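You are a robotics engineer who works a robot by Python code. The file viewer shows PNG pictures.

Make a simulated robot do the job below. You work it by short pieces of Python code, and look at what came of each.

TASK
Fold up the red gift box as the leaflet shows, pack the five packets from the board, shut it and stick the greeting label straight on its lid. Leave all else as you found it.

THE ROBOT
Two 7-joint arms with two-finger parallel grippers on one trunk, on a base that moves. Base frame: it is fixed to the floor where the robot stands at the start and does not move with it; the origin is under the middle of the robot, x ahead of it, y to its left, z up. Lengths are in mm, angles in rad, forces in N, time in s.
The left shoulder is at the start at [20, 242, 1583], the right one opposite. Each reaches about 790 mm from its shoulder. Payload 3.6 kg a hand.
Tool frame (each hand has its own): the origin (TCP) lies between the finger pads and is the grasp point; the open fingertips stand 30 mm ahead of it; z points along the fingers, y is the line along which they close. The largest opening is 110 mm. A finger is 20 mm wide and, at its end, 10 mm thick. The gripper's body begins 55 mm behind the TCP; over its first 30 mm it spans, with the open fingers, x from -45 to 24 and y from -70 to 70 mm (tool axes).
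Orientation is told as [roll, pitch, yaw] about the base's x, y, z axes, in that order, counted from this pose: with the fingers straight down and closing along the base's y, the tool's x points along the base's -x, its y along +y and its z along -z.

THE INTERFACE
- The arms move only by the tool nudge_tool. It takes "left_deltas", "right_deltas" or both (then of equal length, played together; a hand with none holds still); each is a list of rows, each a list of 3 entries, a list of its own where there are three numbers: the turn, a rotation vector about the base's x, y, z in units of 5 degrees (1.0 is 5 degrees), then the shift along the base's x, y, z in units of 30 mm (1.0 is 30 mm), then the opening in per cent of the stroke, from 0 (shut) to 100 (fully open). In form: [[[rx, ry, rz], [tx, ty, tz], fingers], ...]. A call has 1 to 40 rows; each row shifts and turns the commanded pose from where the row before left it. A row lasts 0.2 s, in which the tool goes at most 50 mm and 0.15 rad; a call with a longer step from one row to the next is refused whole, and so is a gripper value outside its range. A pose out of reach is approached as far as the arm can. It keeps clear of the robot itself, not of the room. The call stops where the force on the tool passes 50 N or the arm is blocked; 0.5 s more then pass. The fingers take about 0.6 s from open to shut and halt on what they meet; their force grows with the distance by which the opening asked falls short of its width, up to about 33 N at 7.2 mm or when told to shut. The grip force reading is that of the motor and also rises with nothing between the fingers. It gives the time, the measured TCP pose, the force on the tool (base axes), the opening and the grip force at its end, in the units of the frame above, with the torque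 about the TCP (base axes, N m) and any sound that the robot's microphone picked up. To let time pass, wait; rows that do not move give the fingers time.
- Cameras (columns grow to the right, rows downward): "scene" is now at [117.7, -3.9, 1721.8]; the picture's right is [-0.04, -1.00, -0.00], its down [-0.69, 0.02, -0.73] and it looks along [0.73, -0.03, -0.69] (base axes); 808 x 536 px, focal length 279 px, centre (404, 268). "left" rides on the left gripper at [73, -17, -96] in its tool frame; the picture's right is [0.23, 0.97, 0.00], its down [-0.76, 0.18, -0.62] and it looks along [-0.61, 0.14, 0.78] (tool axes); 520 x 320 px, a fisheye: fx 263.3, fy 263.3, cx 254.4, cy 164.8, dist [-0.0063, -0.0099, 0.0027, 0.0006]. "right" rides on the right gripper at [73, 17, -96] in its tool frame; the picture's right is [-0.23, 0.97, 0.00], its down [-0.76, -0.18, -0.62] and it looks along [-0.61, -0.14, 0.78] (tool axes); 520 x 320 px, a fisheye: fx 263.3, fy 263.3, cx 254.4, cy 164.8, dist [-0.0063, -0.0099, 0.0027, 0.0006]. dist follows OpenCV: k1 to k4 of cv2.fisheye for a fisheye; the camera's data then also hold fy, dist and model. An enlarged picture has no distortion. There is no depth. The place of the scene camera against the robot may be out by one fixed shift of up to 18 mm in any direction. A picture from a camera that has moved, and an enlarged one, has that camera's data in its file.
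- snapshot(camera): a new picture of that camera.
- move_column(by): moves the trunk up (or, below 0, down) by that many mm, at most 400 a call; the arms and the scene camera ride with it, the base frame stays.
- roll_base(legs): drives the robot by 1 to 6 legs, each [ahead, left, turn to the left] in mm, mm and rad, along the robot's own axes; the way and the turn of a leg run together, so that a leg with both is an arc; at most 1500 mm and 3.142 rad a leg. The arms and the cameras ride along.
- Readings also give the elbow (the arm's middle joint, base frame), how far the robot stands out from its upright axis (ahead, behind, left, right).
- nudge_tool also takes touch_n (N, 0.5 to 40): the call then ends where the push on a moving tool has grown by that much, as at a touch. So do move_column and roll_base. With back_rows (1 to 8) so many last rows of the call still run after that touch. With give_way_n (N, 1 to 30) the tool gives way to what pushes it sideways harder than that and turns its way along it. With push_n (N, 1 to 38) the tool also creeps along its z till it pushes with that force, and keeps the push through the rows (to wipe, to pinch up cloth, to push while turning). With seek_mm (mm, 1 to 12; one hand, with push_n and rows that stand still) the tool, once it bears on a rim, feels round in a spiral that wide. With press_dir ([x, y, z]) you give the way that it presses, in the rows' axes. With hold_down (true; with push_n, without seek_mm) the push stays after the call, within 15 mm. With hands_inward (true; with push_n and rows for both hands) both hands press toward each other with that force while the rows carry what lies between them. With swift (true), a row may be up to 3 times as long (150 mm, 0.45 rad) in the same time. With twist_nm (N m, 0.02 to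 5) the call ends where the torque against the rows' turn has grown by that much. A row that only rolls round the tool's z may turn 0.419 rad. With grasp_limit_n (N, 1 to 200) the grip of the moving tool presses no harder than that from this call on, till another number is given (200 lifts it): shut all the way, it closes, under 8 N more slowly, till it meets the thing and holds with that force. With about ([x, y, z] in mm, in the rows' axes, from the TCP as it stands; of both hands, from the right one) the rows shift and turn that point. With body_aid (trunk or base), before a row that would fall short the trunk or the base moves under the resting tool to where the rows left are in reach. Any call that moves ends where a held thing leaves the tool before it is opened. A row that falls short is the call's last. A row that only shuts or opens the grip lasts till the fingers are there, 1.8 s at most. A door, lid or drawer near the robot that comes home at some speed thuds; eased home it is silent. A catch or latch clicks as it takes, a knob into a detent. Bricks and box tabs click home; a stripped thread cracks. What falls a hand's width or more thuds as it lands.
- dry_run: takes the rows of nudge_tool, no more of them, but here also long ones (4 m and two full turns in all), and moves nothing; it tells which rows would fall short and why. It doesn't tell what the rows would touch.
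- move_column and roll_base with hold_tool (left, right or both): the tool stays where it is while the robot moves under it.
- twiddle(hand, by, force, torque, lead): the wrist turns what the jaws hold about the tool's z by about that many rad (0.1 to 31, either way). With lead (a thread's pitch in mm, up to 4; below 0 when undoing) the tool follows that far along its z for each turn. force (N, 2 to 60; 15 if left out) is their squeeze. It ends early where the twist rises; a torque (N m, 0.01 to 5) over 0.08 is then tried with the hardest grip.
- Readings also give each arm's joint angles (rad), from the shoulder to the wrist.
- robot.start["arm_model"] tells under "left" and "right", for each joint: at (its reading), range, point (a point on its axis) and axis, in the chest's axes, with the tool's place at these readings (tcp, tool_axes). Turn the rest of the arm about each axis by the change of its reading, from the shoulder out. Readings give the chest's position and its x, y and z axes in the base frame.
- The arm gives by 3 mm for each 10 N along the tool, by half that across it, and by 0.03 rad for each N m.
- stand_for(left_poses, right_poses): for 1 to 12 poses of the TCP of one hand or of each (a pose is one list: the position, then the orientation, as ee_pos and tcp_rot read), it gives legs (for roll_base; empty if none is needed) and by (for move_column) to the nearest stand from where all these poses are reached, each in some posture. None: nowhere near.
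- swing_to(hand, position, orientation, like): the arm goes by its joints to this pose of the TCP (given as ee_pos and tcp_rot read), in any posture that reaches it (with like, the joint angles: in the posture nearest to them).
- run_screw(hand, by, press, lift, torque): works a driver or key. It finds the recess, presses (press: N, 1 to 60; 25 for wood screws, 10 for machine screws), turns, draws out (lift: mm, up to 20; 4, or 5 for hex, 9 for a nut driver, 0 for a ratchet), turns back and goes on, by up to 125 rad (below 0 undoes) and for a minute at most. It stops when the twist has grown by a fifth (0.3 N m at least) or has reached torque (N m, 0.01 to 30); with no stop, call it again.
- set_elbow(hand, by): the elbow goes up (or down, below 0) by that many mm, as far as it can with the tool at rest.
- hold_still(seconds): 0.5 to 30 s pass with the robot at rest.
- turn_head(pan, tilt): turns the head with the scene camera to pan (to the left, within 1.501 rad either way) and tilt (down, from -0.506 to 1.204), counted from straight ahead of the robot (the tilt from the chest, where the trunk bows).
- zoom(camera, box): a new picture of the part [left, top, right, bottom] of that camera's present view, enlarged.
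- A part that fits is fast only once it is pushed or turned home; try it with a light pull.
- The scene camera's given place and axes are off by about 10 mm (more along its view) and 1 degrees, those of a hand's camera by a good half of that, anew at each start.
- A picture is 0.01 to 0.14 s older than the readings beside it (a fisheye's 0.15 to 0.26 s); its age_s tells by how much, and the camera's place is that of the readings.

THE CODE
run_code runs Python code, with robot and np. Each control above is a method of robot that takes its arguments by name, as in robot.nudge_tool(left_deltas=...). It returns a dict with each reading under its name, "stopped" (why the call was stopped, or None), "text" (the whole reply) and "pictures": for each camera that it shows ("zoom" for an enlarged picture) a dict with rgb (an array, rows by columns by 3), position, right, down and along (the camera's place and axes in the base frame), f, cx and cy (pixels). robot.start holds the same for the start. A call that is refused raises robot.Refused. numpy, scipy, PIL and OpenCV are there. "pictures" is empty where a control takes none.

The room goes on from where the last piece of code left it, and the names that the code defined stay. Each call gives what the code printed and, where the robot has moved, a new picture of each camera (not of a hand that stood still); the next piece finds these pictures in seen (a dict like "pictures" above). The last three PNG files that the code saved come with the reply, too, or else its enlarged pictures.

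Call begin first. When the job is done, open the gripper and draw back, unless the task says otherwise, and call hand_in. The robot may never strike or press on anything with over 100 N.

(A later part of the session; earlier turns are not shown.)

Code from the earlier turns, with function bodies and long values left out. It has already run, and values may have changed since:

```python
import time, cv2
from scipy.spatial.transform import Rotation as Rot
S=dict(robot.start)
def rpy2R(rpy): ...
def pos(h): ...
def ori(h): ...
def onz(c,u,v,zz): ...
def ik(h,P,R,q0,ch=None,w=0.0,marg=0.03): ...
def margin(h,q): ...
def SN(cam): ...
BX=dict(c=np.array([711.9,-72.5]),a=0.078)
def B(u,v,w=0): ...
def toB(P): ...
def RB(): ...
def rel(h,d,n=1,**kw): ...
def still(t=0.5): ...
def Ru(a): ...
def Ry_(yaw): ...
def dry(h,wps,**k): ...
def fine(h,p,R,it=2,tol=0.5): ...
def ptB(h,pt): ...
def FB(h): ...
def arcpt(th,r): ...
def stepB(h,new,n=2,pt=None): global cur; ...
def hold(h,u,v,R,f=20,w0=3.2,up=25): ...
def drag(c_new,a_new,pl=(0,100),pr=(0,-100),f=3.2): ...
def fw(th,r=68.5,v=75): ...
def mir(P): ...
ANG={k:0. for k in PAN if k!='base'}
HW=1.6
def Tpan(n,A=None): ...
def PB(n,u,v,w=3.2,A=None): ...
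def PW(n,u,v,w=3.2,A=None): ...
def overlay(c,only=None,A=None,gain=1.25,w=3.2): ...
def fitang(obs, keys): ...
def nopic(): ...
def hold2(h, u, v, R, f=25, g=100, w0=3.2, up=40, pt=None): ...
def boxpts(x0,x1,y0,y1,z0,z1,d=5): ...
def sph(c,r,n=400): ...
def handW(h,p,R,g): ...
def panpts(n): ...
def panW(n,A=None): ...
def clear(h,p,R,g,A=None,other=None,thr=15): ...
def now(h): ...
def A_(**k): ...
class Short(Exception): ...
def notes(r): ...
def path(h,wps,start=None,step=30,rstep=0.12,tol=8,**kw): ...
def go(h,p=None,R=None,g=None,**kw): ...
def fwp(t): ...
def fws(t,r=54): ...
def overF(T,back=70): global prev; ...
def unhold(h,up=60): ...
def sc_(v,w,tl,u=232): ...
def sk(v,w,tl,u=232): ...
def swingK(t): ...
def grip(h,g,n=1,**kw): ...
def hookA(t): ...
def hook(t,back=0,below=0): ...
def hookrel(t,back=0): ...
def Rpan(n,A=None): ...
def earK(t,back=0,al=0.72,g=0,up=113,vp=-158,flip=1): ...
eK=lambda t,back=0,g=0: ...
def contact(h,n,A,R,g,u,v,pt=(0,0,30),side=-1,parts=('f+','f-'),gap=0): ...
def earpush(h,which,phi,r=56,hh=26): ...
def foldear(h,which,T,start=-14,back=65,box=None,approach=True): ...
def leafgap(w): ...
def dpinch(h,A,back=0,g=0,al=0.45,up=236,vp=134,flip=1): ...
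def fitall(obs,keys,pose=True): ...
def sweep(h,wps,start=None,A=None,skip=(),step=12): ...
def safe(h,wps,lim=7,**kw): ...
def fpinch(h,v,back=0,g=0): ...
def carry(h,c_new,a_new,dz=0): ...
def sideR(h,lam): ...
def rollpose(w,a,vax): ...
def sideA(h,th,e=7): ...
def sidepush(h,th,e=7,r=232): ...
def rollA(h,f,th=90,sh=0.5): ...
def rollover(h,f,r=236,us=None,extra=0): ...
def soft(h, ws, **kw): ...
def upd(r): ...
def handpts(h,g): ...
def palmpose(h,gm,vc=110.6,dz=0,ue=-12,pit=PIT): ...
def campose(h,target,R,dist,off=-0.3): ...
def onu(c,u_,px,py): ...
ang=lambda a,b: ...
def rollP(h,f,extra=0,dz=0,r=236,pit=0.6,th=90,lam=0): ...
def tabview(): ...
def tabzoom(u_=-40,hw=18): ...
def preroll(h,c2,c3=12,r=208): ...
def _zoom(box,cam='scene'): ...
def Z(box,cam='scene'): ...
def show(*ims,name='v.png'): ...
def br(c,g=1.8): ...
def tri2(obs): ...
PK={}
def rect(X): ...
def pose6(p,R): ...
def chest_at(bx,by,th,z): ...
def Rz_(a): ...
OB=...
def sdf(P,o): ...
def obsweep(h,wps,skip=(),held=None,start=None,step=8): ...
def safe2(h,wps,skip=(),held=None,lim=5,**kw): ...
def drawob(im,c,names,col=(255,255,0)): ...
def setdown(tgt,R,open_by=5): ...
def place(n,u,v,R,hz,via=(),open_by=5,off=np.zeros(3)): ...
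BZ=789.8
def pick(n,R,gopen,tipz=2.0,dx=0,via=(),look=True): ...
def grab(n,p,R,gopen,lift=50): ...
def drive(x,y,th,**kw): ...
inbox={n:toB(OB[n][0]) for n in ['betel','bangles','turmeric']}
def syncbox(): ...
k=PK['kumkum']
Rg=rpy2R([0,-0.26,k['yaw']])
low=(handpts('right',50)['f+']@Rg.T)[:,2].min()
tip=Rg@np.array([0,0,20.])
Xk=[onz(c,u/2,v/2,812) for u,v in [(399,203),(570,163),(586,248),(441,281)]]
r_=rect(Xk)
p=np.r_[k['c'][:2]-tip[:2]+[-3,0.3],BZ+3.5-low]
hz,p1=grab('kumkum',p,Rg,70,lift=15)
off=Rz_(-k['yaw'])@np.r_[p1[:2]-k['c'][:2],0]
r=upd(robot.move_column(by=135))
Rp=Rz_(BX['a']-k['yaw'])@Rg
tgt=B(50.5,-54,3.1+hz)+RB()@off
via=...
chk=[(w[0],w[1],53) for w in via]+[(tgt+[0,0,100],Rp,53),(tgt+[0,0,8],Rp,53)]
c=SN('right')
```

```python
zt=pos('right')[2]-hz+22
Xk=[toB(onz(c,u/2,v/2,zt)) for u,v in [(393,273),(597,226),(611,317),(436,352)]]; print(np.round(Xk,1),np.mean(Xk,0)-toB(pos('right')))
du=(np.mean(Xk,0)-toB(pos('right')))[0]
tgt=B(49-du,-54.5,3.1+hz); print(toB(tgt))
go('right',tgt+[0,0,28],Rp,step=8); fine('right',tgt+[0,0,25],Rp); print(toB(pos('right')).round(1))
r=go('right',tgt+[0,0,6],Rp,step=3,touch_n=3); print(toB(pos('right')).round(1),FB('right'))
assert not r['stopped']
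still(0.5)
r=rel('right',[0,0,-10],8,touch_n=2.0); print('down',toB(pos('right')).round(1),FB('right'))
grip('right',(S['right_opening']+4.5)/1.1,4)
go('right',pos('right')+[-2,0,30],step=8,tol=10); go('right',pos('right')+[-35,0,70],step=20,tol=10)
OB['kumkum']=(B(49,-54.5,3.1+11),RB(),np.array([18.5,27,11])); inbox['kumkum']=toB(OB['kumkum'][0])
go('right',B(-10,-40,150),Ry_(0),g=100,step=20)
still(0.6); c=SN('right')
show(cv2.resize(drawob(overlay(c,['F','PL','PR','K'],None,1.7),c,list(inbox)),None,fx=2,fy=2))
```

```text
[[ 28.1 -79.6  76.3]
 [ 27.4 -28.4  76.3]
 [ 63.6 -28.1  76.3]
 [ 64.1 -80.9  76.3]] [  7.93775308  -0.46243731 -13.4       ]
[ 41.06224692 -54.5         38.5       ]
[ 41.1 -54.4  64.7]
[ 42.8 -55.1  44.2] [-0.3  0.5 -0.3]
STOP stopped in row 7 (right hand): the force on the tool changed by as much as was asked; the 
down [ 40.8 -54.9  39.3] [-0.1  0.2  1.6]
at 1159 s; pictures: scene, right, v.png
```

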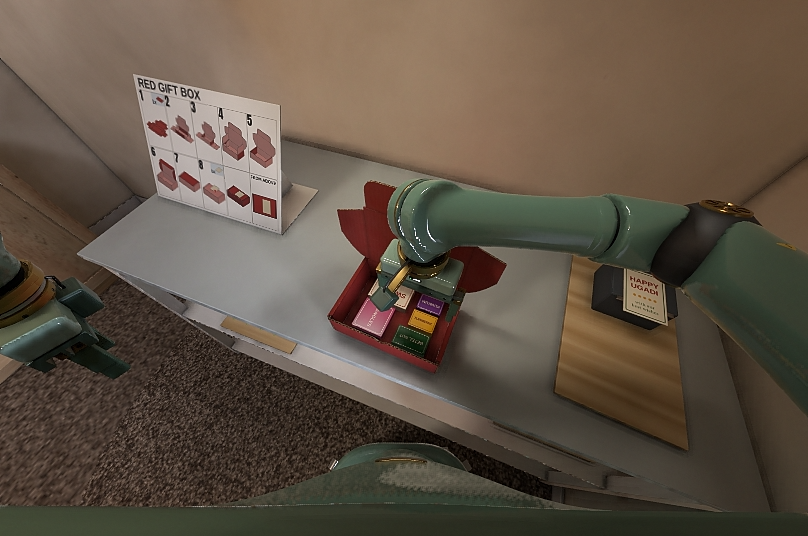

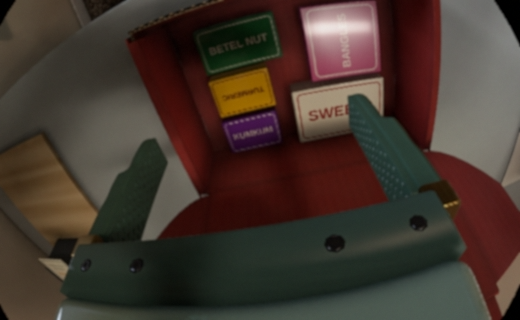

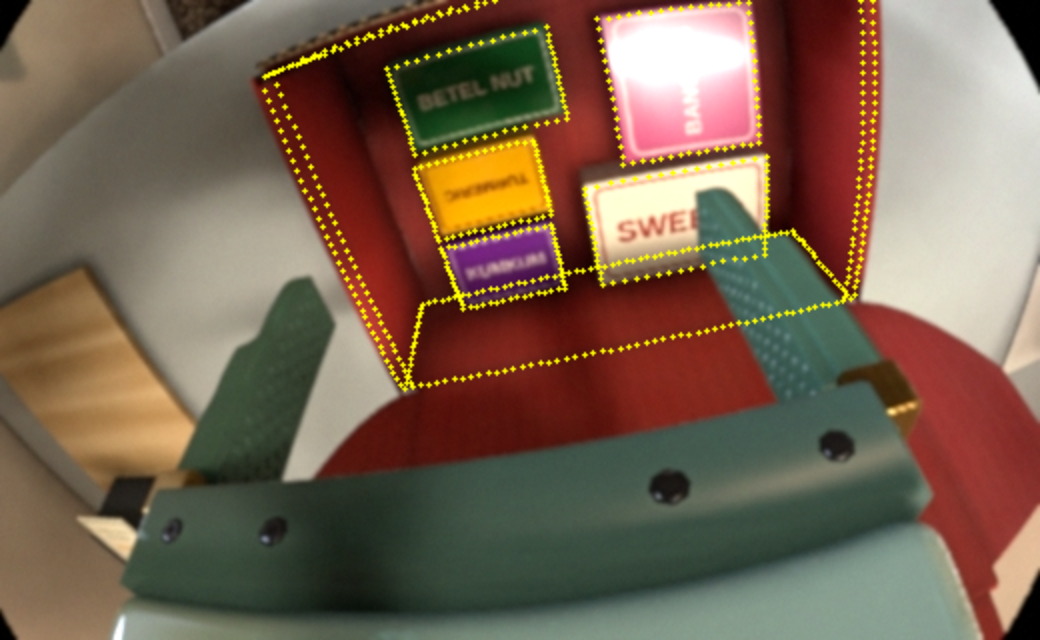

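```python
def flapgrip(n,phi,tau,d=58,s=112,sg=1,A0=None,g=0):
    A=dict(ANG if A0 is None else A0); A[n]=phi; sv=1 if n=='DL' else -1
    P=PW(n,146+s,sv*(102.3+d),1.55,A); ed=PW(n,146+s,sv*(103.3+d),1.55,A)-P; es=PW(n,147+s,sv*(102.3+d),1.55,A)-P
    zt=-(np.cos(tau)*ed+np.sin(tau)*es); xt=sg*(np.sin(tau)*ed-np.cos(tau)*es)  # sg=1: camera on the lower, outer side
    return (P,np.c_[xt,np.cross(zt,xt),zt],g),A
for h,n in [('left','DL'),('right','DR')]:
  for sg in [1,-1]:
    for st in [(100,-25,0.007,1265),(150,-25,0.007,1265),(150,-25,0.007,1330),(120,-25,0.007,1175)]:
        ch=chest_at(*st); w0,_=flapgrip(n,60,0.8,sg=sg)
        q0=np.array([1.3,0.8,-1.5,1.8,1.9,-1.7,1.0]); best=None
        for j7 in [-2,0,2]:
            q0[6]=j7; q,ep,er=ik(h,w0[0],w0[1],q0,ch,w=0.02); res={}
            for seq in ([60,45,30,15,0],[75,90,105,120,135]):
                qq=q
                for ph in seq:
                    w,_=flapgrip(n,ph,0.8,sg=sg); qq,ep,er=ik(h,w[0],w[1],qq,ch,w=0.02); res[ph]=(ep+er*100,qq)
            sc=max(v[0] for v in res.values()); mg=min(margin(h,v[1]).min() for v in res.values())
            if best is None or (round(sc),-mg)<(round(best[0]),-best[1]): best=(sc,mg,res)
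        print(h,sg,st,round(best[0],1),round(best[1],2),best[2][0][1].round(1),best[2][135][1].round(1))
```

```text
left 1 (100, -25, 0.007, 1265) 0.0 0.24 [ 1.1  0.5 -0.9  1.1  2.2 -1.6 -0.8] [ 0.7 -0.2 -0.8  1.4  0.5 -2.5  2.3]
left 1 (150, -25, 0.007, 1265) 0.0 0.2 [ 1.   0.7 -1.   1.4  2.2 -1.5 -0.7] [ 0.5 -0.2 -0.7  1.6  0.5 -2.6  2.3]
left 1 (150, -25, 0.007, 1330) 0.1 0.38 [ 1.1  0.6 -1.4  1.1  2.4 -1.2 -1. ] [ 0.7 -0.  -1.1  1.4  0.8 -2.5  2.6]
left 1 (120, -25, 0.007, 1175) 0.2 0.03 [ 1.2  0.7 -0.9  1.5  2.3 -1.7 -0.5] [ 2.2 -0.1 -2.2  1.7  2.  -1.7  3. ]
left -1 (100, -25, 0.007, 1265) 0.2 0.03 [ 1.8  0.4 -2.5  1.1 -0.3  1.  -2.1] [ 0.8 -0.1 -1.   1.4  0.9 -2.6 -0.6]
left -1 (150, -25, 0.007, 1265) 2.9 0.03 [ 1.8  0.5 -2.5  1.4 -0.2  0.8 -2. ] [ 0.6 -0.1 -0.8  1.6  0.8 -2.8 -0.6]
left -1 (150, -25, 0.007, 1330) 0.0 0.03 [ 1.6  0.4 -2.5  1.1 -0.1  0.9 -2.2] [ 1.1  0.1 -1.7  1.4  1.4 -2.3 -0.2]
left -1 (120, -25, 0.007, 1175) 0.2 0.03 [ 0.9  0.1  0.   1.5  2.3 -2.8 -3. ] [ 1.7  0.1 -1.8  1.7  2.  -2.5  0.1]
right 1 (100, -25, 0.007, 1265) 0.0 0.26 [ 1.1  0.5 -0.9  1.1  2.2 -1.6 -0.8] [ 0.7 -0.1 -0.8  1.4  0.6 -2.5  2.3]
right 1 (150, -25, 0.007, 1265) 0.0 0.22 [ 1.   0.7 -1.   1.4  2.2 -1.5 -0.7] [ 0.5 -0.2 -0.7  1.6  0.5 -2.6  2.3]
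right 1 (150, -25, 0.007, 1330) 0.1 0.38 [ 1.1  0.6 -1.4  1.1  2.4 -1.2 -1. ] [ 0.7  0.  -1.1  1.4  0.8 -2.5  2.6]
right 1 (120, -25, 0.007, 1175) 0.1 0.03 [ 1.3  0.8 -1.1  1.5  2.4 -1.5 -0.6] [ 2.2 -0.1 -2.3  1.7  2.  -1.7  3. ]
right -1 (100, -25, 0.007, 1265) 0.2 0.03 [ 1.8  0.4 -2.5  1.1 -0.3  1.1 -2.1] [ 0.8 -0.  -1.   1.4  0.9 -2.6 -0.6]
right -1 (150, -25, 0.007, 1265) 4.4 0.03 [ 1.8  0.6 -2.5  1.4 -0.3  0.8 -2. ] [ 0.6 -0.1 -0.8  1.6  0.8 -2.8 -0.6]
right -1 (150, -25, 0.007, 1330) 0.0 0.03 [ 1.6  0.4 -2.5  1.1 -0.1  0.9 -2.2] [ 1.1  0.1 -1.7  1.4  1.4 -2.3 -0.2]
right -1 (120, -25, 0.007, 1175) 0.2 0.03 [ 0.9  0.1  0.   1.5  2.3 -2.8 -3. ] [ 1.7  0.1 -1.8  1.7  2.  -2.5  0.1]
at 1159 s; pictures: none, as the robot has not moved
```

```python
Rq=rpy2R([0,-0.2,0.1])
safe2('right',[(np.array([585,-150,960.]),Rq,50),(np.array([610,-265,950.]),Rq,50),(np.array([740,-310,1000.]),Rq,50)],step=25)
r=upd(robot.move_column(by=70)); print(pos('right'),pos('left'),S['chest position'],S['right_elbow'])
drive(130,-25,0.007)
c1=Z([335,300,395,365],'scene'); c2=Z([425,300,485,365],'scene'); b=Z([310,180,510,370],'scene')
show(overlay(b,['SL','SR','F','lid','tuck','DL','DR'],None,1.4,w=3.1))
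```

```text
[ 740.7 -310.2 1068.5] [ 296.7  270.4 1055. ] [232.4, -185.5, 1302.0] [595.6, -578.0, 1248.4]
None [127.9, -25.1, 0.007] [ 571.6 -335.8 1068.7] [ 391.5  371.3 1055.8] [332.6, -529.7, 1252.6]
at 1166 s; pictures: scene, right, left, v.png
```

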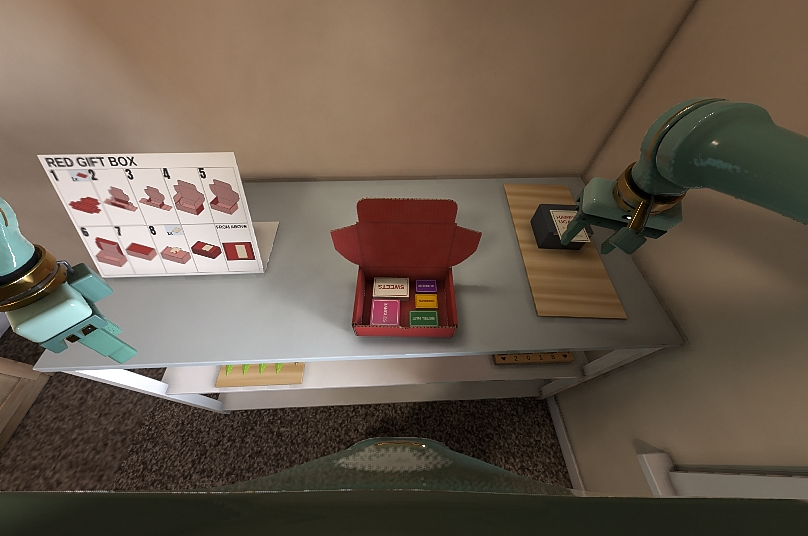

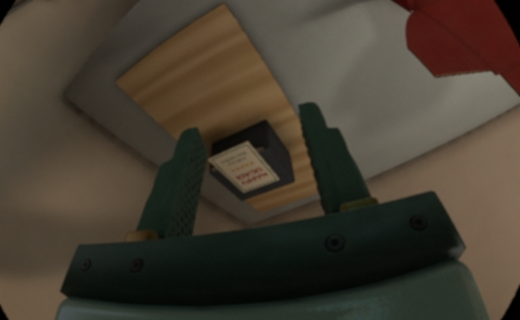

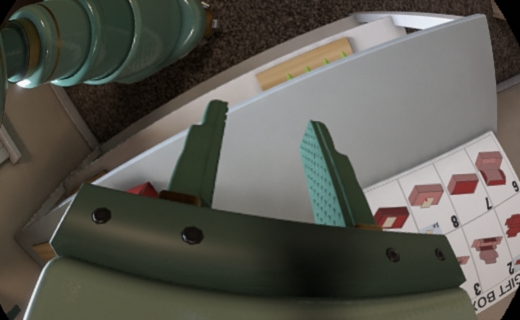

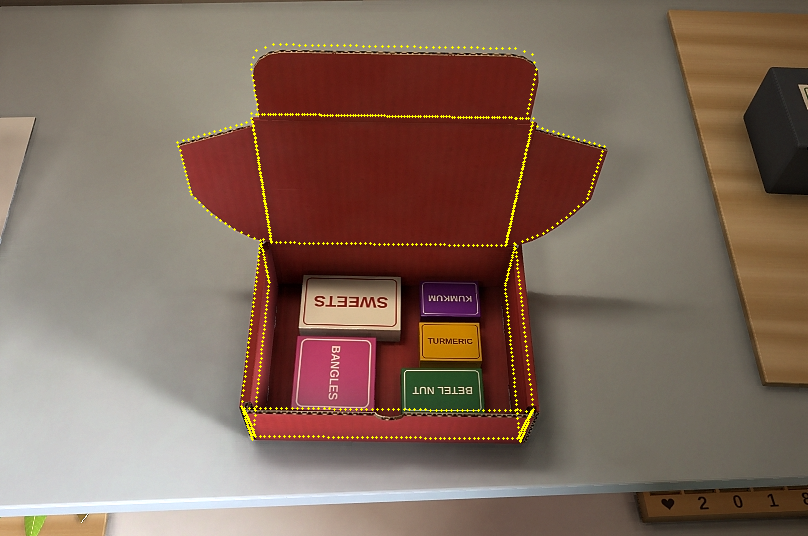

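```python
c1=Z([340,305,385,345],'scene'); c2=Z([425,305,470,345],'scene'); c3=Z([322,192,392,262],'scene'); c4=Z([422,192,492,262],'scene')
show(overlay(c1,['SL','F','base'],None,1.4,w=0),overlay(c2,['SR','F','base'],None,1.4,w=0))
show(overlay(c3,['lid','tuck','DL'],None,1.4,w=3.1),overlay(c4,['lid','tuck','DR'],None,1.4,w=3.1),name='w.png'); print(ANG,HW)
```

```text
{'F': 86.83711834223615, 'K': 90, 'lid': -3.5, 'tuck': np.float64(0.73060154817889), 'eFL': 90, 'eKL': 90, 'SL': 90, 'PL': 85, 'IL': 95, 'DL': 2, 'eFR': 90, 'eKR': 90, 'SR': 90.57517753860526, 'PR': 85, 'IR': 95, 'DR': 0} 1.6
at 1166 s; pictures: v.png, w.png
```

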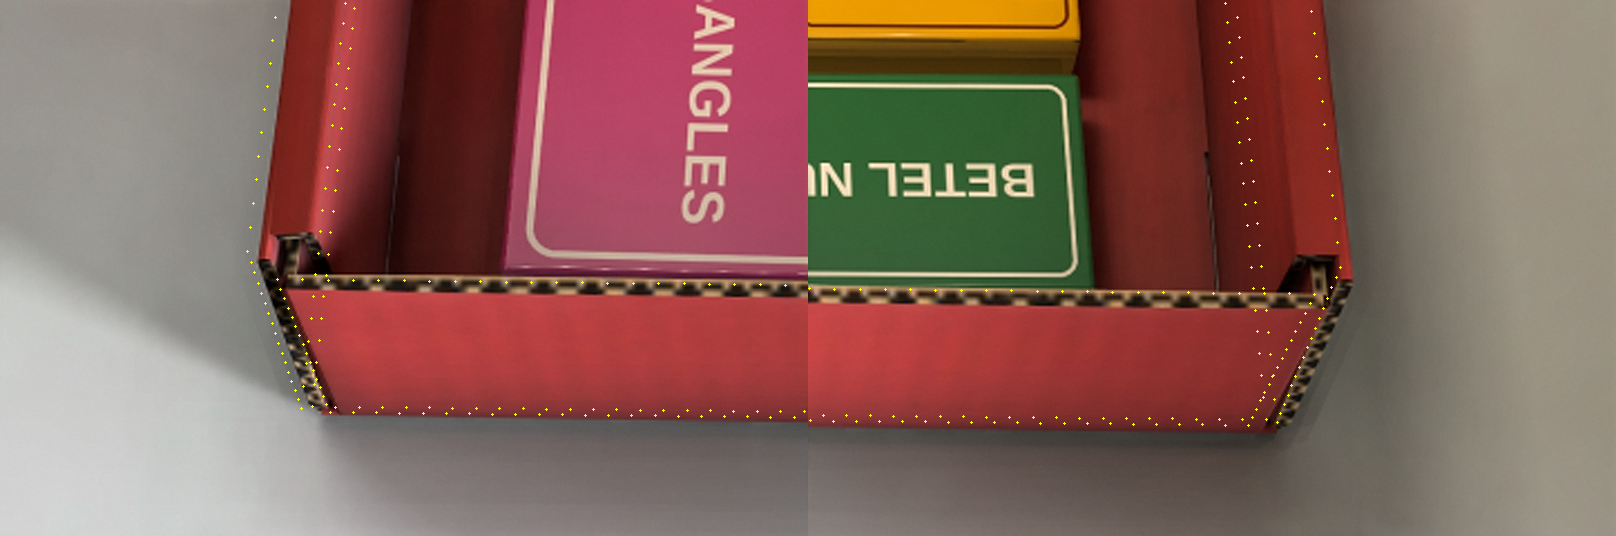

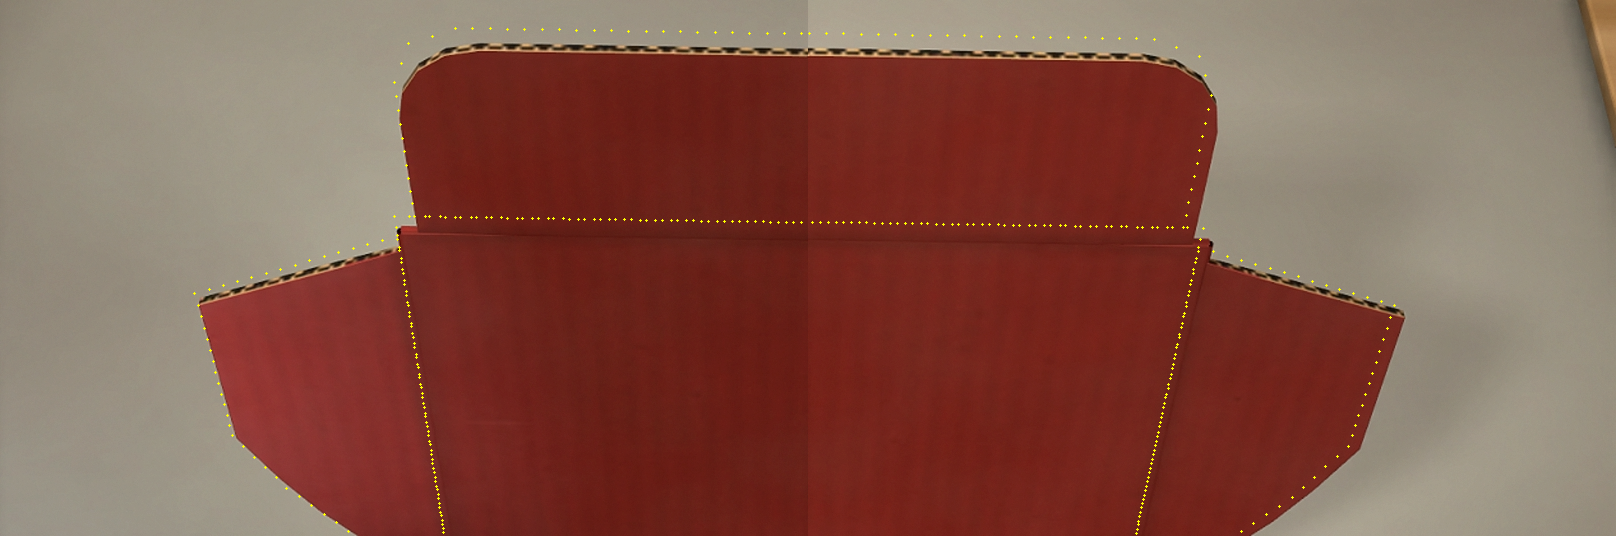

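```python
obs=[(c1,'F',(-143.5,110,0),(288,290)),(c2,'F',(-143.5,-110,0),(515,307)),(c1,'base',(-76,113.5,0),(323,414)),(c2,'base',(-76,-113.5,0),(466,432)),
(c1,'SL',(-77,181.7,0),(259,260)),(c2,'SR',(-77,-181.7,0),(545,281)),
(c3,'DL',(267.4,160.2,3.1),(199,305)),(c3,'DL',(209,160.2,3.1),(236,439)),(c4,'DR',(267.4,-160.2,3.1),(597,318)),(c4,'DR',(209,-160.2,3.1),(552,449)),
(c3,'lid',(295,97,3.1),(416,233)),(c4,'lid',(295,-97,3.1),(385,245)),(c3,'tuck',(357,72,3.1),(490,50)),(c4,'tuck',(357,-72,3.1),(318,59))]
fitall(obs,['F','lid','DL','DR','tuck']); syncbox()
for n in ['stand','label','plate']: OB[n]=(OB[n][0]-[2.5,7,0],OB[n][1],OB[n][2])
h,n='right','DR'
for ph in [0,30,60,90,110,125,135,140]:
    w,A=flapgrip(n,ph,0.8,g=3); print(ph,toB(w[0]).round(0),clear(h,w[0],w[1],w[2],A,thr=25))
w,A=flapgrip(n,ANG[n],0.8,g=30)
pre=(w[0]-w[1][:,2]*60,w[1],30)
wps=[(np.array([590,-300,1050.]),Rot.from_rotvec(Rot.from_matrix(w[1]@ori(h).T).as_rotvec()/2).as_matrix()@ori(h),30),pre]
print(sweep(h,wps),obsweep(h,wps)); dry(h,wps+[flapgrip(n,ph,0.8)[0] for ph in [0,30,60,90,120,135]])
```

```text
box [578.9 -27.2] 0.006 {'F': 86.7, 'lid': -1.6, 'DL': 0.1, 'DR': -1.8, 'tuck': -0.2} [0.4 0.5 0.6 0.5 0.5 0.6 0.5 0.5 0.7 1.5 0.6 0.3 0.8 1.2]
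0 [  79. -160.  184.] f+/DR:0 f-/DR:0
30 [  50. -153.  184.] f+/DR:0 f-/DR:0
60 [  29. -131.  185.] f+/DR:0 f-/DR:0
90 [  21. -102.  185.] f+/DR:0 f-/DR:0
110 [ 25. -83. 185.] f+/lid:23 f+/DR:0 f-/DR:0
125 [ 32. -69. 185.] f+/lid:16 f+/DR:0 f-/lid:24 f-/DR:0 body/tuck:23
135 [ 38. -61. 185.] f+/lid:11 f+/DR:0 f-/lid:21 f-/DR:0 body/lid:15 body/tuck:5
140 [ 42. -58. 185.] f+/lid:9 f+/DR:0 f-/lid:19 f-/DR:0 body/lid:7 body/tuck:-0
(np.float64(26.9), 'f+/DR s=1.00') (99, '')
every row is in reach
at 1166 s; pictures: scene
```

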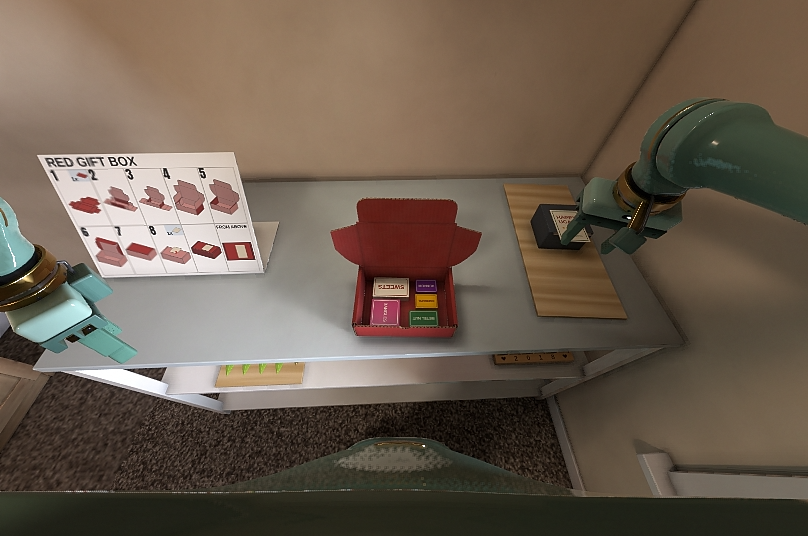

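```python
TAU=0.7
w,A=flapgrip(n,ANG[n],TAU,g=30); pre=(w[0]-w[1][:,2]*60,w[1],30)
wps=[(np.array([590,-300,1050.]),Rot.from_rotvec(Rot.from_matrix(w[1]@ori(h).T).as_rotvec()/2).as_matrix()@ori(h),30),pre]
safe2(h,wps,step=25); still(0.6)
print(S['right_joint angles'],S['right_elbow'])
c=SN('right'); show(cv2.resize(overlay(c,['lid','DR','tuck','PR'],None,1.5,w=1.55),None,fx=2,fy=2))
```

```text
[0.986, 0.67, -0.942, 1.103, 2.402, -1.611, -0.887] [390.4, -438.0, 1159.2]
at 1171 s; pictures: scene, right, v.png
```

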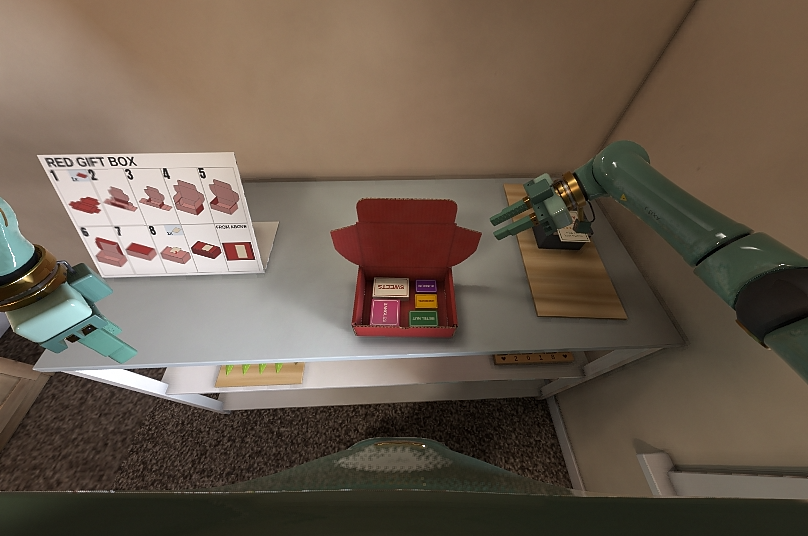

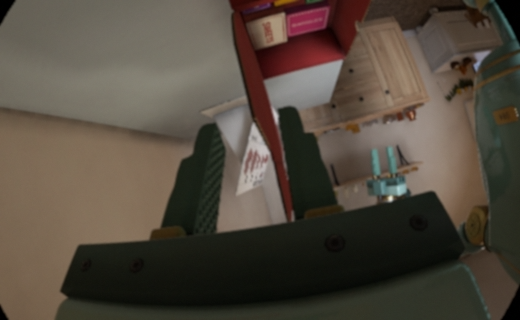

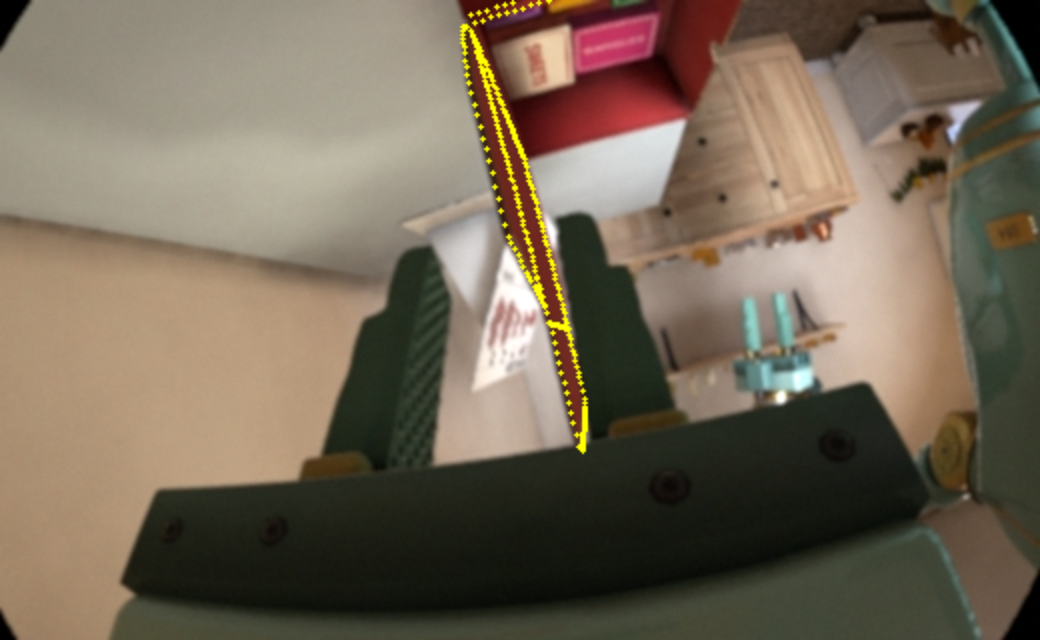

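```python
go(h,w[0],w[1],g=30,step=15); fine(h,w[0],w[1])
grip(h,0,5,grasp_limit_n=200); print(S[h+'_opening'],S[h+'_grip_force'],FB(h))
def swingflap(h,n,phis,tau=None,**kw):
    wps=[flapgrip(n,ph,TAU if tau is None else tau,**kw)[0] for ph in phis]
    path(h,wps,step=12,rstep=0.06); still(0.6); ANG[n]=phis[-1]
    print(phis[-1],(pos(h)-wps[-1][0]).round(1),FB(h),np.round(S[h+'_moment'],2),S[h+'_opening'],S[h+'_joint angles'])
swingflap(h,n,list(range(5,51,5)))
b=Z([320,185,500,350],'scene'); c=SN(h)
show(overlay(b,['SL','SR','F','lid','tuck','DL','DR'],None,1.4,w=3.1),cv2.resize(overlay(c,['lid','DR','PR','K'],None,1.5,w=3.1),None,fx=1.6,fy=1.6))
```

```text
2.1 33.2 [ 0.5 -0.5  0.9]
50 [-2.  -0.4  2.9] [-1.2 -2.1  5.2] [-0.34 -0.01  0.08] 2.1 [0.588, 0.799, -0.941, 1.918, 0.918, -0.873, 0.564]
at 1181 s; pictures: scene, right, v.png
```

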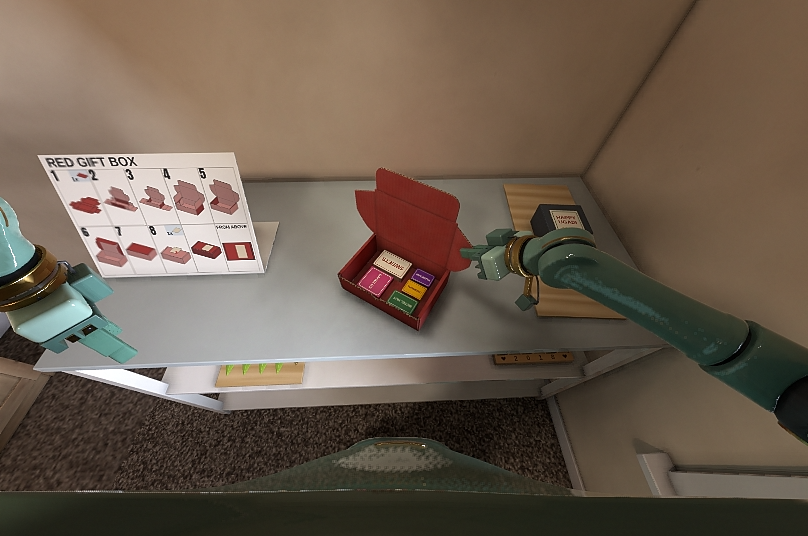

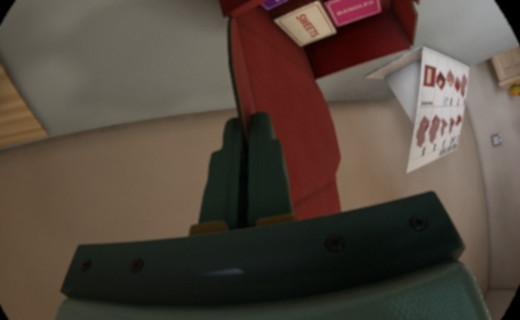

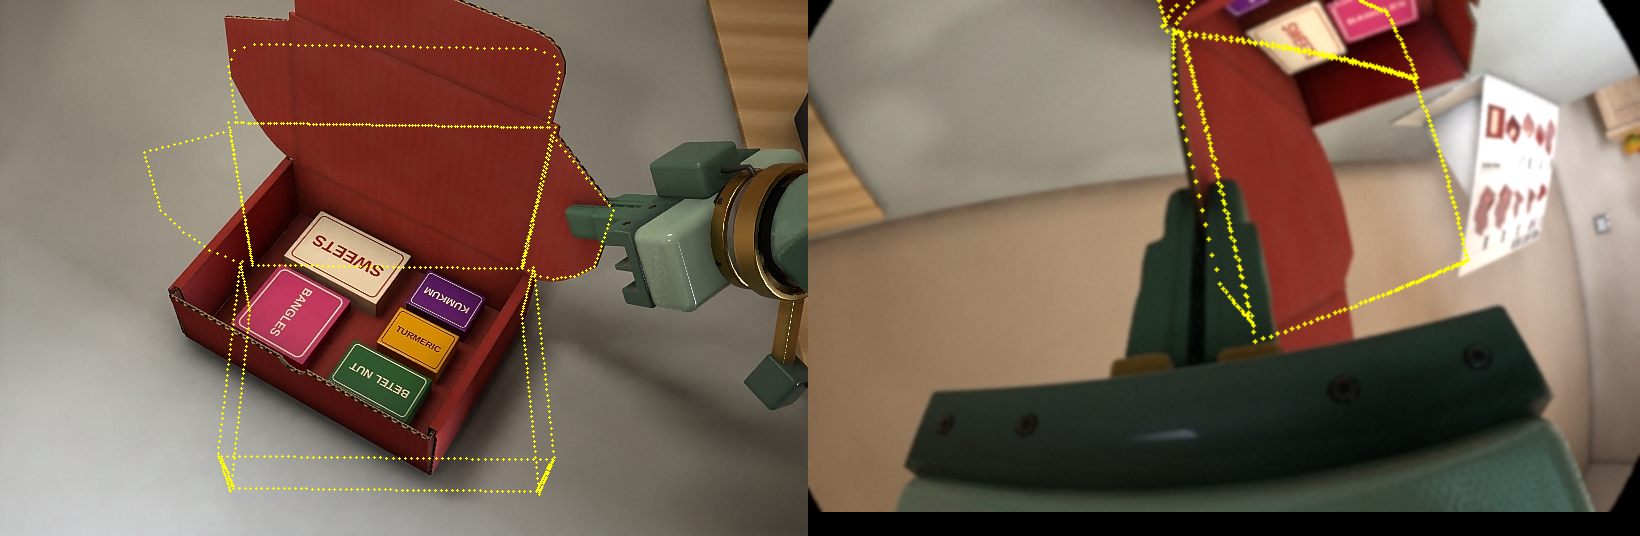

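```python
rel(h,[0,0,2.0],2); still(0.6); print(FB(h),np.round(S[h+'_moment'],2),pos(h))
c1=Z([328,258,368,298],'scene'); c2=Z([398,300,438,340],'scene')
show(br(c1,1.5),br(c2,1.5))
```

```text
[ 0.1  0.4 -2.1] [-0.14  0.16  0.11] [ 614.6 -165.2  968.1]
at 1183 s; pictures: scene, v.png
```

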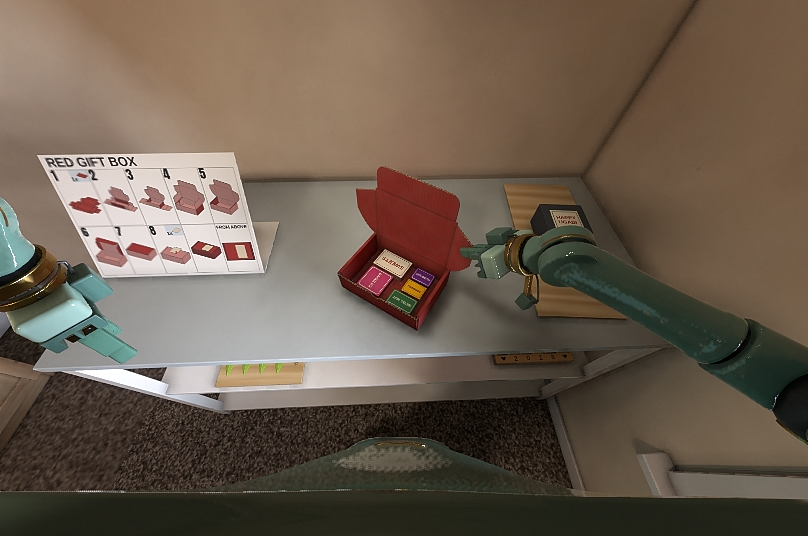

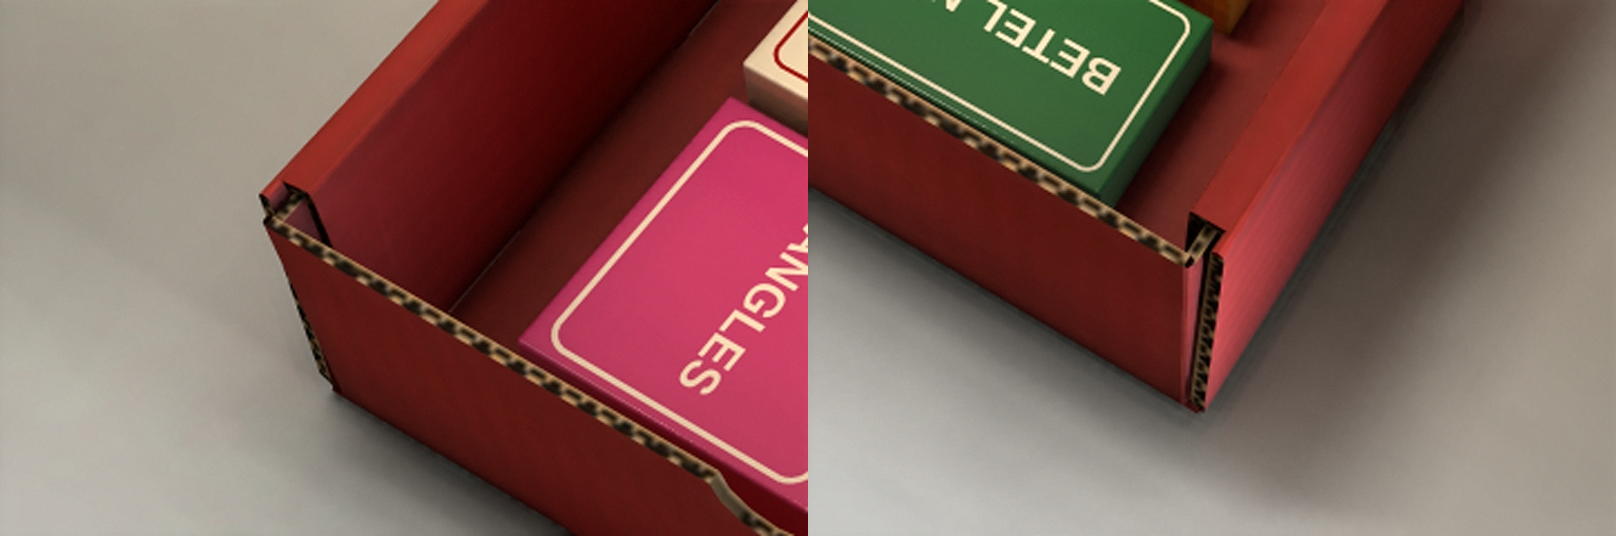

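```python
rel(h,[0,0,-1.0],1); still(0.6); print(FB(h),np.round(S[h+'_moment'],2),pos(h))
BX0=dict(c=BX['c'].copy(),a=BX['a']); piv=B(78.5,-102.3,0)
obs=[(c1,'F',(-143.5,110,0),(264,223)),(c2,'F',(-143.5,-110,0),(378,268)),(c1,'base',(-76,113.5,0),(333,392)),(c2,'base',(-76,-113.5,0),(392,412)),
(c1,'SL',(-77,181.7,0),(259,194)),(c2,'SR',(-77,-181.7,0),(416,257))]
BX['a']=-0.5; BX['c']=(piv+Rz_(-0.5)@np.array([-78.5,102.3,0]))[:2]
fitall(obs,['F']); print(piv,B(78.5,-102.3,0))
BX1=dict(c=BX['c'].copy(),a=BX['a'])
def setyaw(a):
    BX['a']=a; BX['c']=(piv+Rz_(a)@np.array([-78.5,102.3,0]))[:2]; syncbox()
def stoppose(hh,gap=0,u=-45,w=35,lam=0.5,yaw=0):
    s=1 if hh=='left' else -1; R=Ru(-s*lam)@Ry_(yaw)
    pts=handpts(hh,0); P=np.vstack([pts['f+'],pts['f-']])@R.T@RB(); i=(s*P[:,1]).argmin(); 
    return (B(u,s*(115.3+gap),w)-RB()@np.array([0,P[i,1],P[i,2]]),R,0)
for a in [BX1['a'],-0.25,BX0['a']]:
    setyaw(a); w_=stoppose('left'); A=dict(ANG); A['DR']=50+np.degrees(a-BX0['a'])
    print(round(a,2),w_[0].round(0),clear('left',*w_,A,(pos('right'),ori('right'),0)),leafgap if False else '')
for ph in [90,110,125,135]:
    w,A=flapgrip('DR',ph,TAU); print(ph,clear('left',*w_,A,w,thr=25))
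BX.update(c=BX1['c'].copy(),a=BX1['a']); ANG['DR']=50+np.degrees(BX1['a']-BX0['a']); print(ANG['DR'])
```

```text
[-1.1 -0.7 -1. ] [-0.08  0.06  0.09] [ 614.6 -165.   966.1]
box [641.5  -0.9] -0.5444 {'F': 86.7} [0.4 0.3 0.5 0.3 0.4 0.2]
[ 658.00503706 -129.05372662  779.5       ] [ 655.70530151 -129.0848116   779.5       ]
-0.54 [677. 141. 836.] f+/eFL:13 f+/SL:9 f-/eFL:4 f-/SL:1 f-/PL:11 f-/IL:6 
-0.25 [598. 135. 836.] f+/eFL:13 f+/SL:9 f-/eFL:4 f-/SL:1 f-/PL:11 f-/IL:6 
0.01 [533. 112. 836.] f+/eFL:13 f+/SL:9 f-/eFL:4 f-/SL:1 f-/PL:11 f-/IL:6 
90 f+/eFL:13 f+/SL:9 f+/IL:15 f+/table:25 f-/F:23 f-/eFL:4 f-/SL:1 f-/PL:11 f-/IL:6
110 f+/eFL:13 f+/SL:9 f+/IL:15 f+/table:25 f-/F:23 f-/eFL:4 f-/SL:1 f-/PL:11 f-/IL:6
125 f+/eFL:13 f+/SL:9 f+/IL:15 f+/table:25 f-/F:23 f-/eFL:4 f-/SL:1 f-/PL:11 f-/IL:6
135 f+/eFL:13 f+/SL:9 f+/IL:15 f+/table:25 f-/F:23 f-/eFL:4 f-/SL:1 f-/PL:11 f-/IL:6 body/OTHER:45
18.46199619482893
at 1184 s; pictures: scene
```

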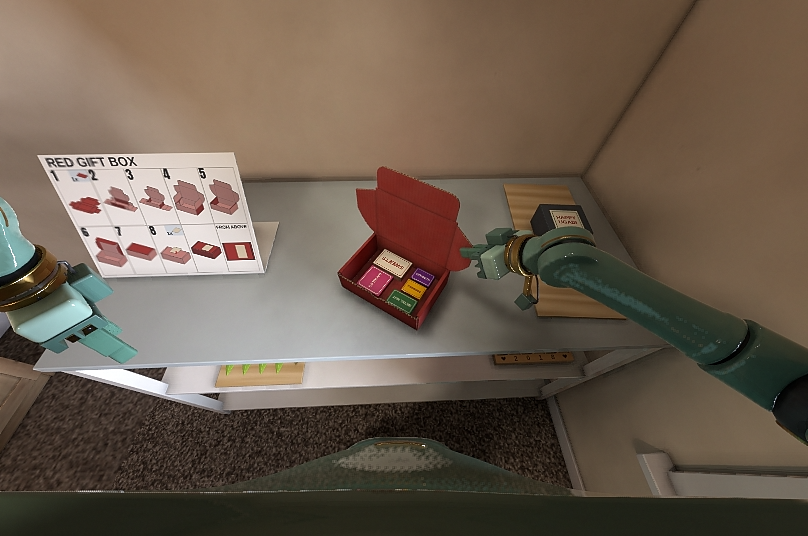

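```python
piv=B(78.5,-102.3,0)
setyaw(BX1['a'])
w_=stoppose('left',gap=10,lam=0.3,yaw=0.3)
wps=[(np.array([480,300,1000.]),Ry_(0.3),0),(w_[0]+[-30,40,110],w_[1],0),(w_[0]+RB()@[0,10,10],w_[1],0),w_]
print(sweep('left',wps)); dry('left',wps)
safe('left',wps,lim=5,step=22); still(0.6)
print(S['left_joint angles'],S['left_elbow'])
wps=[]
for s in np.linspace(0,1,12):
    setyaw(BX1['a']+(BX0['a']-BX1['a'])*s); wps.append(stoppose('left',gap=0,lam=0.3+0.4*s,yaw=0.3*(1-s)))
path('left',wps[:7],step=6,rstep=0.05); still(0.6); print(FB('left'),FB('right'),np.round(S['right_moment'],2))
path('left',wps[7:],step=6,rstep=0.05); still(0.6); print(FB('left'),FB('right'),np.round(S['right_moment'],2))
ANG['DR']=50
b=Z([320,185,500,350],'scene'); c=SN(h)
show(overlay(b,['SL','SR','F','lid','tuck','DL','DR'],None,1.4,w=3.1),cv2.resize(overlay(c,['lid','DR','PR','K'],None,1.5,w=3.1),None,fx=1.6,fy=1.6))
```

```text
(np.float64(10.2), 'f-/SL s=1.00')
left hand would fall short: row 3, 4 (row 3: the arm is stretched; short by 4.0 mm and 0.0 rad; the last pose is in reach with the trunk moved by -100.0 mm; with body_aid the robot looks for a place from which the rows are in reach)
   >> left hand out of reach, approached as far as the arm can: row 22 (row 22: the arm is stretched; short by 5.0 mm and 0.0 rad)
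Traceback (most recent call last):
  File "code195", line 6, in <module>
    safe('left',wps,lim=5,step=22); still(0.6)
    ~~~~^^^^^^^^^^^^^^^^^^^^^^^^^^
  File "code92", line 21, in safe
    return path(h,wps,**kw)
  File "code49", line 16, in path
    if e>tol or er>0.06: raise Short(f'{h} off by {e:.1f} mm {er:.3f} rad, q={S[h+"_joint angles"]}')
                         ^^^^^^^^^^^^^^^^^^^^^^^^^^^^^^^^^^^^^^^^^^^^^^^^^^^^^^^^^^^^^^^^^^^^^^^^^^^^
Short: left off by 17.1 mm 0.003 rad, q=[1.107, 0.024, -0.62, 0.18, 1.335, -1.597, 0.225]
at 1190 s; pictures: scene, left
```

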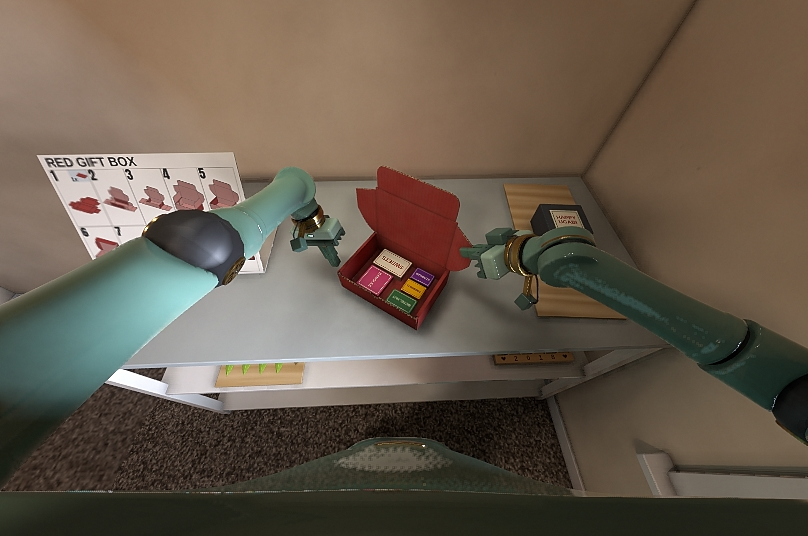

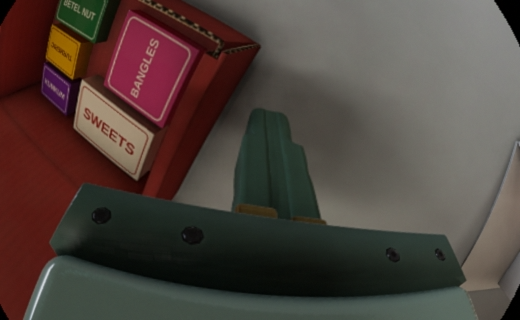

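```python
def stoppose(hh,gap=0,u=-45,w=35,lam=0.5,yaw=0,pit=0):
    s=1 if hh=='left' else -1; R=Rot.from_rotvec([0,-pit,0]).as_matrix()@Ru(-s*lam)@Ry_(yaw)
    pts=handpts(hh,0); P=np.vstack([pts['f+'],pts['f-']])@R.T@RB(); i=(s*P[:,1]).argmin(); 
    return (B(u,s*(115.3+gap),w)-RB()@P[i],R,0)
setyaw(BX1['a'])
w_=stoppose('left',gap=8,u=-50,w=40,lam=0.45,yaw=0.3,pit=0.35)
print(clear('left',*w_,thr=30)); 
wps2=[]
for s in np.linspace(0,1,12):
    setyaw(BX1['a']+(BX0['a']-BX1['a'])*s); wps2.append(stoppose('left',gap=0,u=-50,w=40,lam=0.45+0.25*s,yaw=0.3*(1-s),pit=0.35*(1-s)))
    if s in(0,1): print(clear('left',*wps2[-1],thr=20))
setyaw(BX1['a']); dry('left',[w_]+wps2)
safe('left',[w_],lim=5,step=12); still(0.6)
print(S['left_joint angles'],S['left_elbow'])
wps=wps2
path('left',wps[:7],step=6,rstep=0.05); still(0.6); print(FB('left'),FB('right'),np.round(S['right_moment'],2))
path('left',wps[7:],step=6,rstep=0.05); still(0.6); print(FB('left'),FB('right'),np.round(S['right_moment'],2))
ANG['DR']=50; setyaw(BX0['a'])
b=Z([320,185,500,350],'scene'); c=SN(h)
show(overlay(b,['SL','SR','F','lid','tuck','DL','DR'],None,1.4,w=3.1),cv2.resize(overlay(c,['lid','DR','PR','K'],None,1.5,w=3.1),None,fx=1.6,fy=1.6))
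```

```text
f+/base:22 f+/eFL:21 f+/SL:17 f+/IL:23 f+/table:13 f-/base:19 f-/F:29 f-/eFL:12 f-/SL:8 f-/PL:16 f-/IL:14 f-/table:16
f+/base:17 f+/eFL:13 f+/SL:9 f+/IL:15 f+/table:13 f-/base:16 f-/eFL:4 f-/SL:0 f-/PL:9 f-/IL:6 f-/table:16
f+/eFL:11 f+/SL:8 f+/IL:14 f-/eFL:4 f-/SL:0 f-/PL:13 f-/IL:6
every row is in reach
[0.745, 0.213, -0.56, 0.846, 1.281, -1.45, 0.258] [386.0, 271.8, 1076.7]
[-0.1  1.7  0.7] [ 0.1 -0.6  0.4] [-0.42  0.13  0.12]
[-0.6  1.2  1.1] [-0.4 -1.7  1.2] [-0.6   0.03  0.1 ]
at 1202 s; pictures: scene, left, v.png
```

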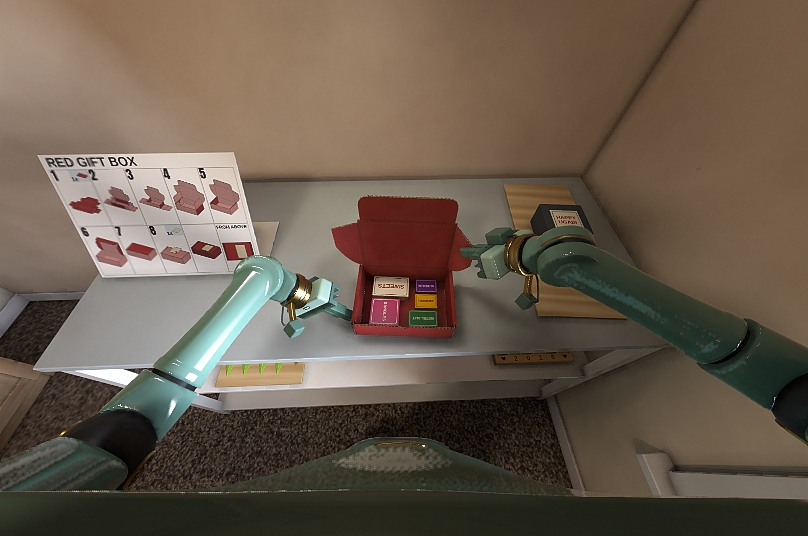

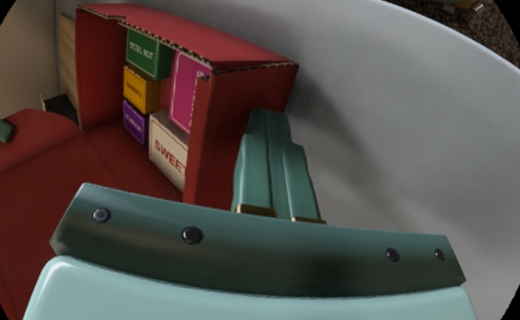

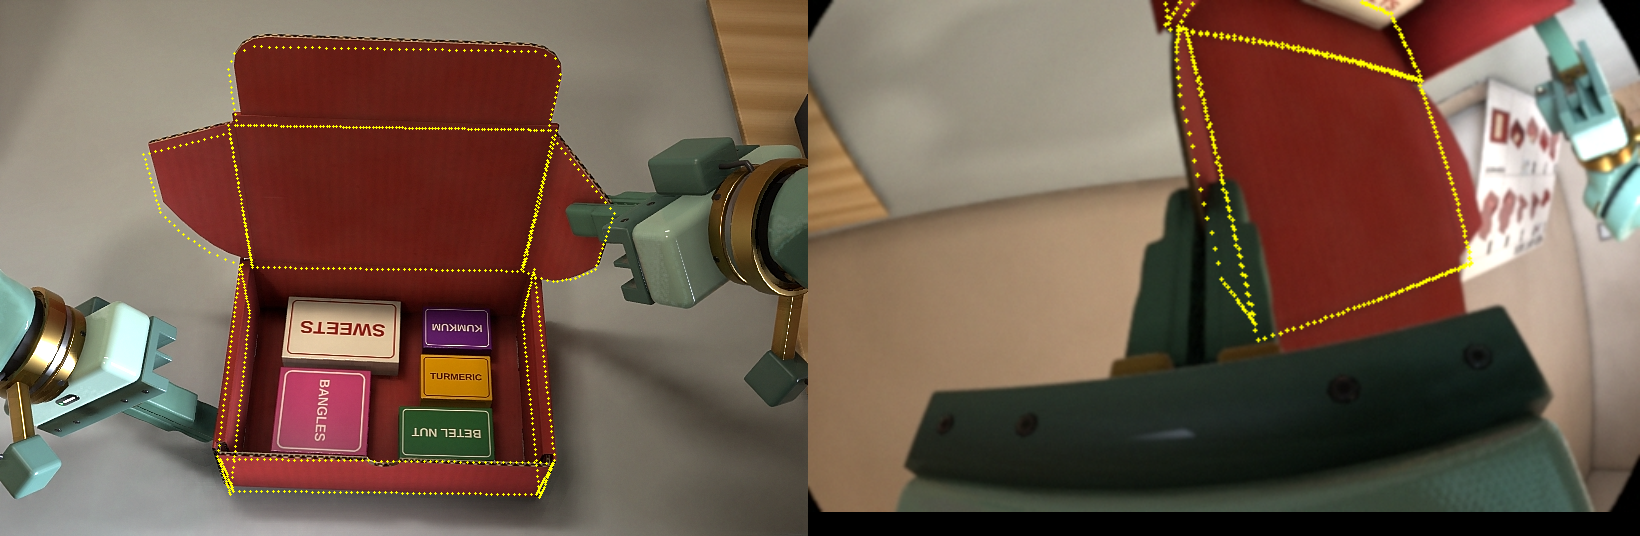

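```python
swingflap(h,n,list(range(55,101,5)))
print(FB('left'))
b=Z([320,185,500,350],'scene'); c=SN('left')
show(overlay(b,['SL','SR','F','lid','tuck','DL','DR'],None,1.4,w=3.1),cv2.resize(overlay(c,['lid','DR','PR','K','SL'],None,1.5,w=3.1),None,fx=1.6,fy=1.6))
```

```text
100 [-1.  -2.3  0.9] [-0.8 -1.6  3.2] [-0.61 -0.1  -0.03] 2.5 [0.307, 0.178, -0.759, 1.925, 0.148, -1.77, 1.527]
[ 0.1  0.7 -0.5]
at 1206 s; pictures: scene, right, v.png
```

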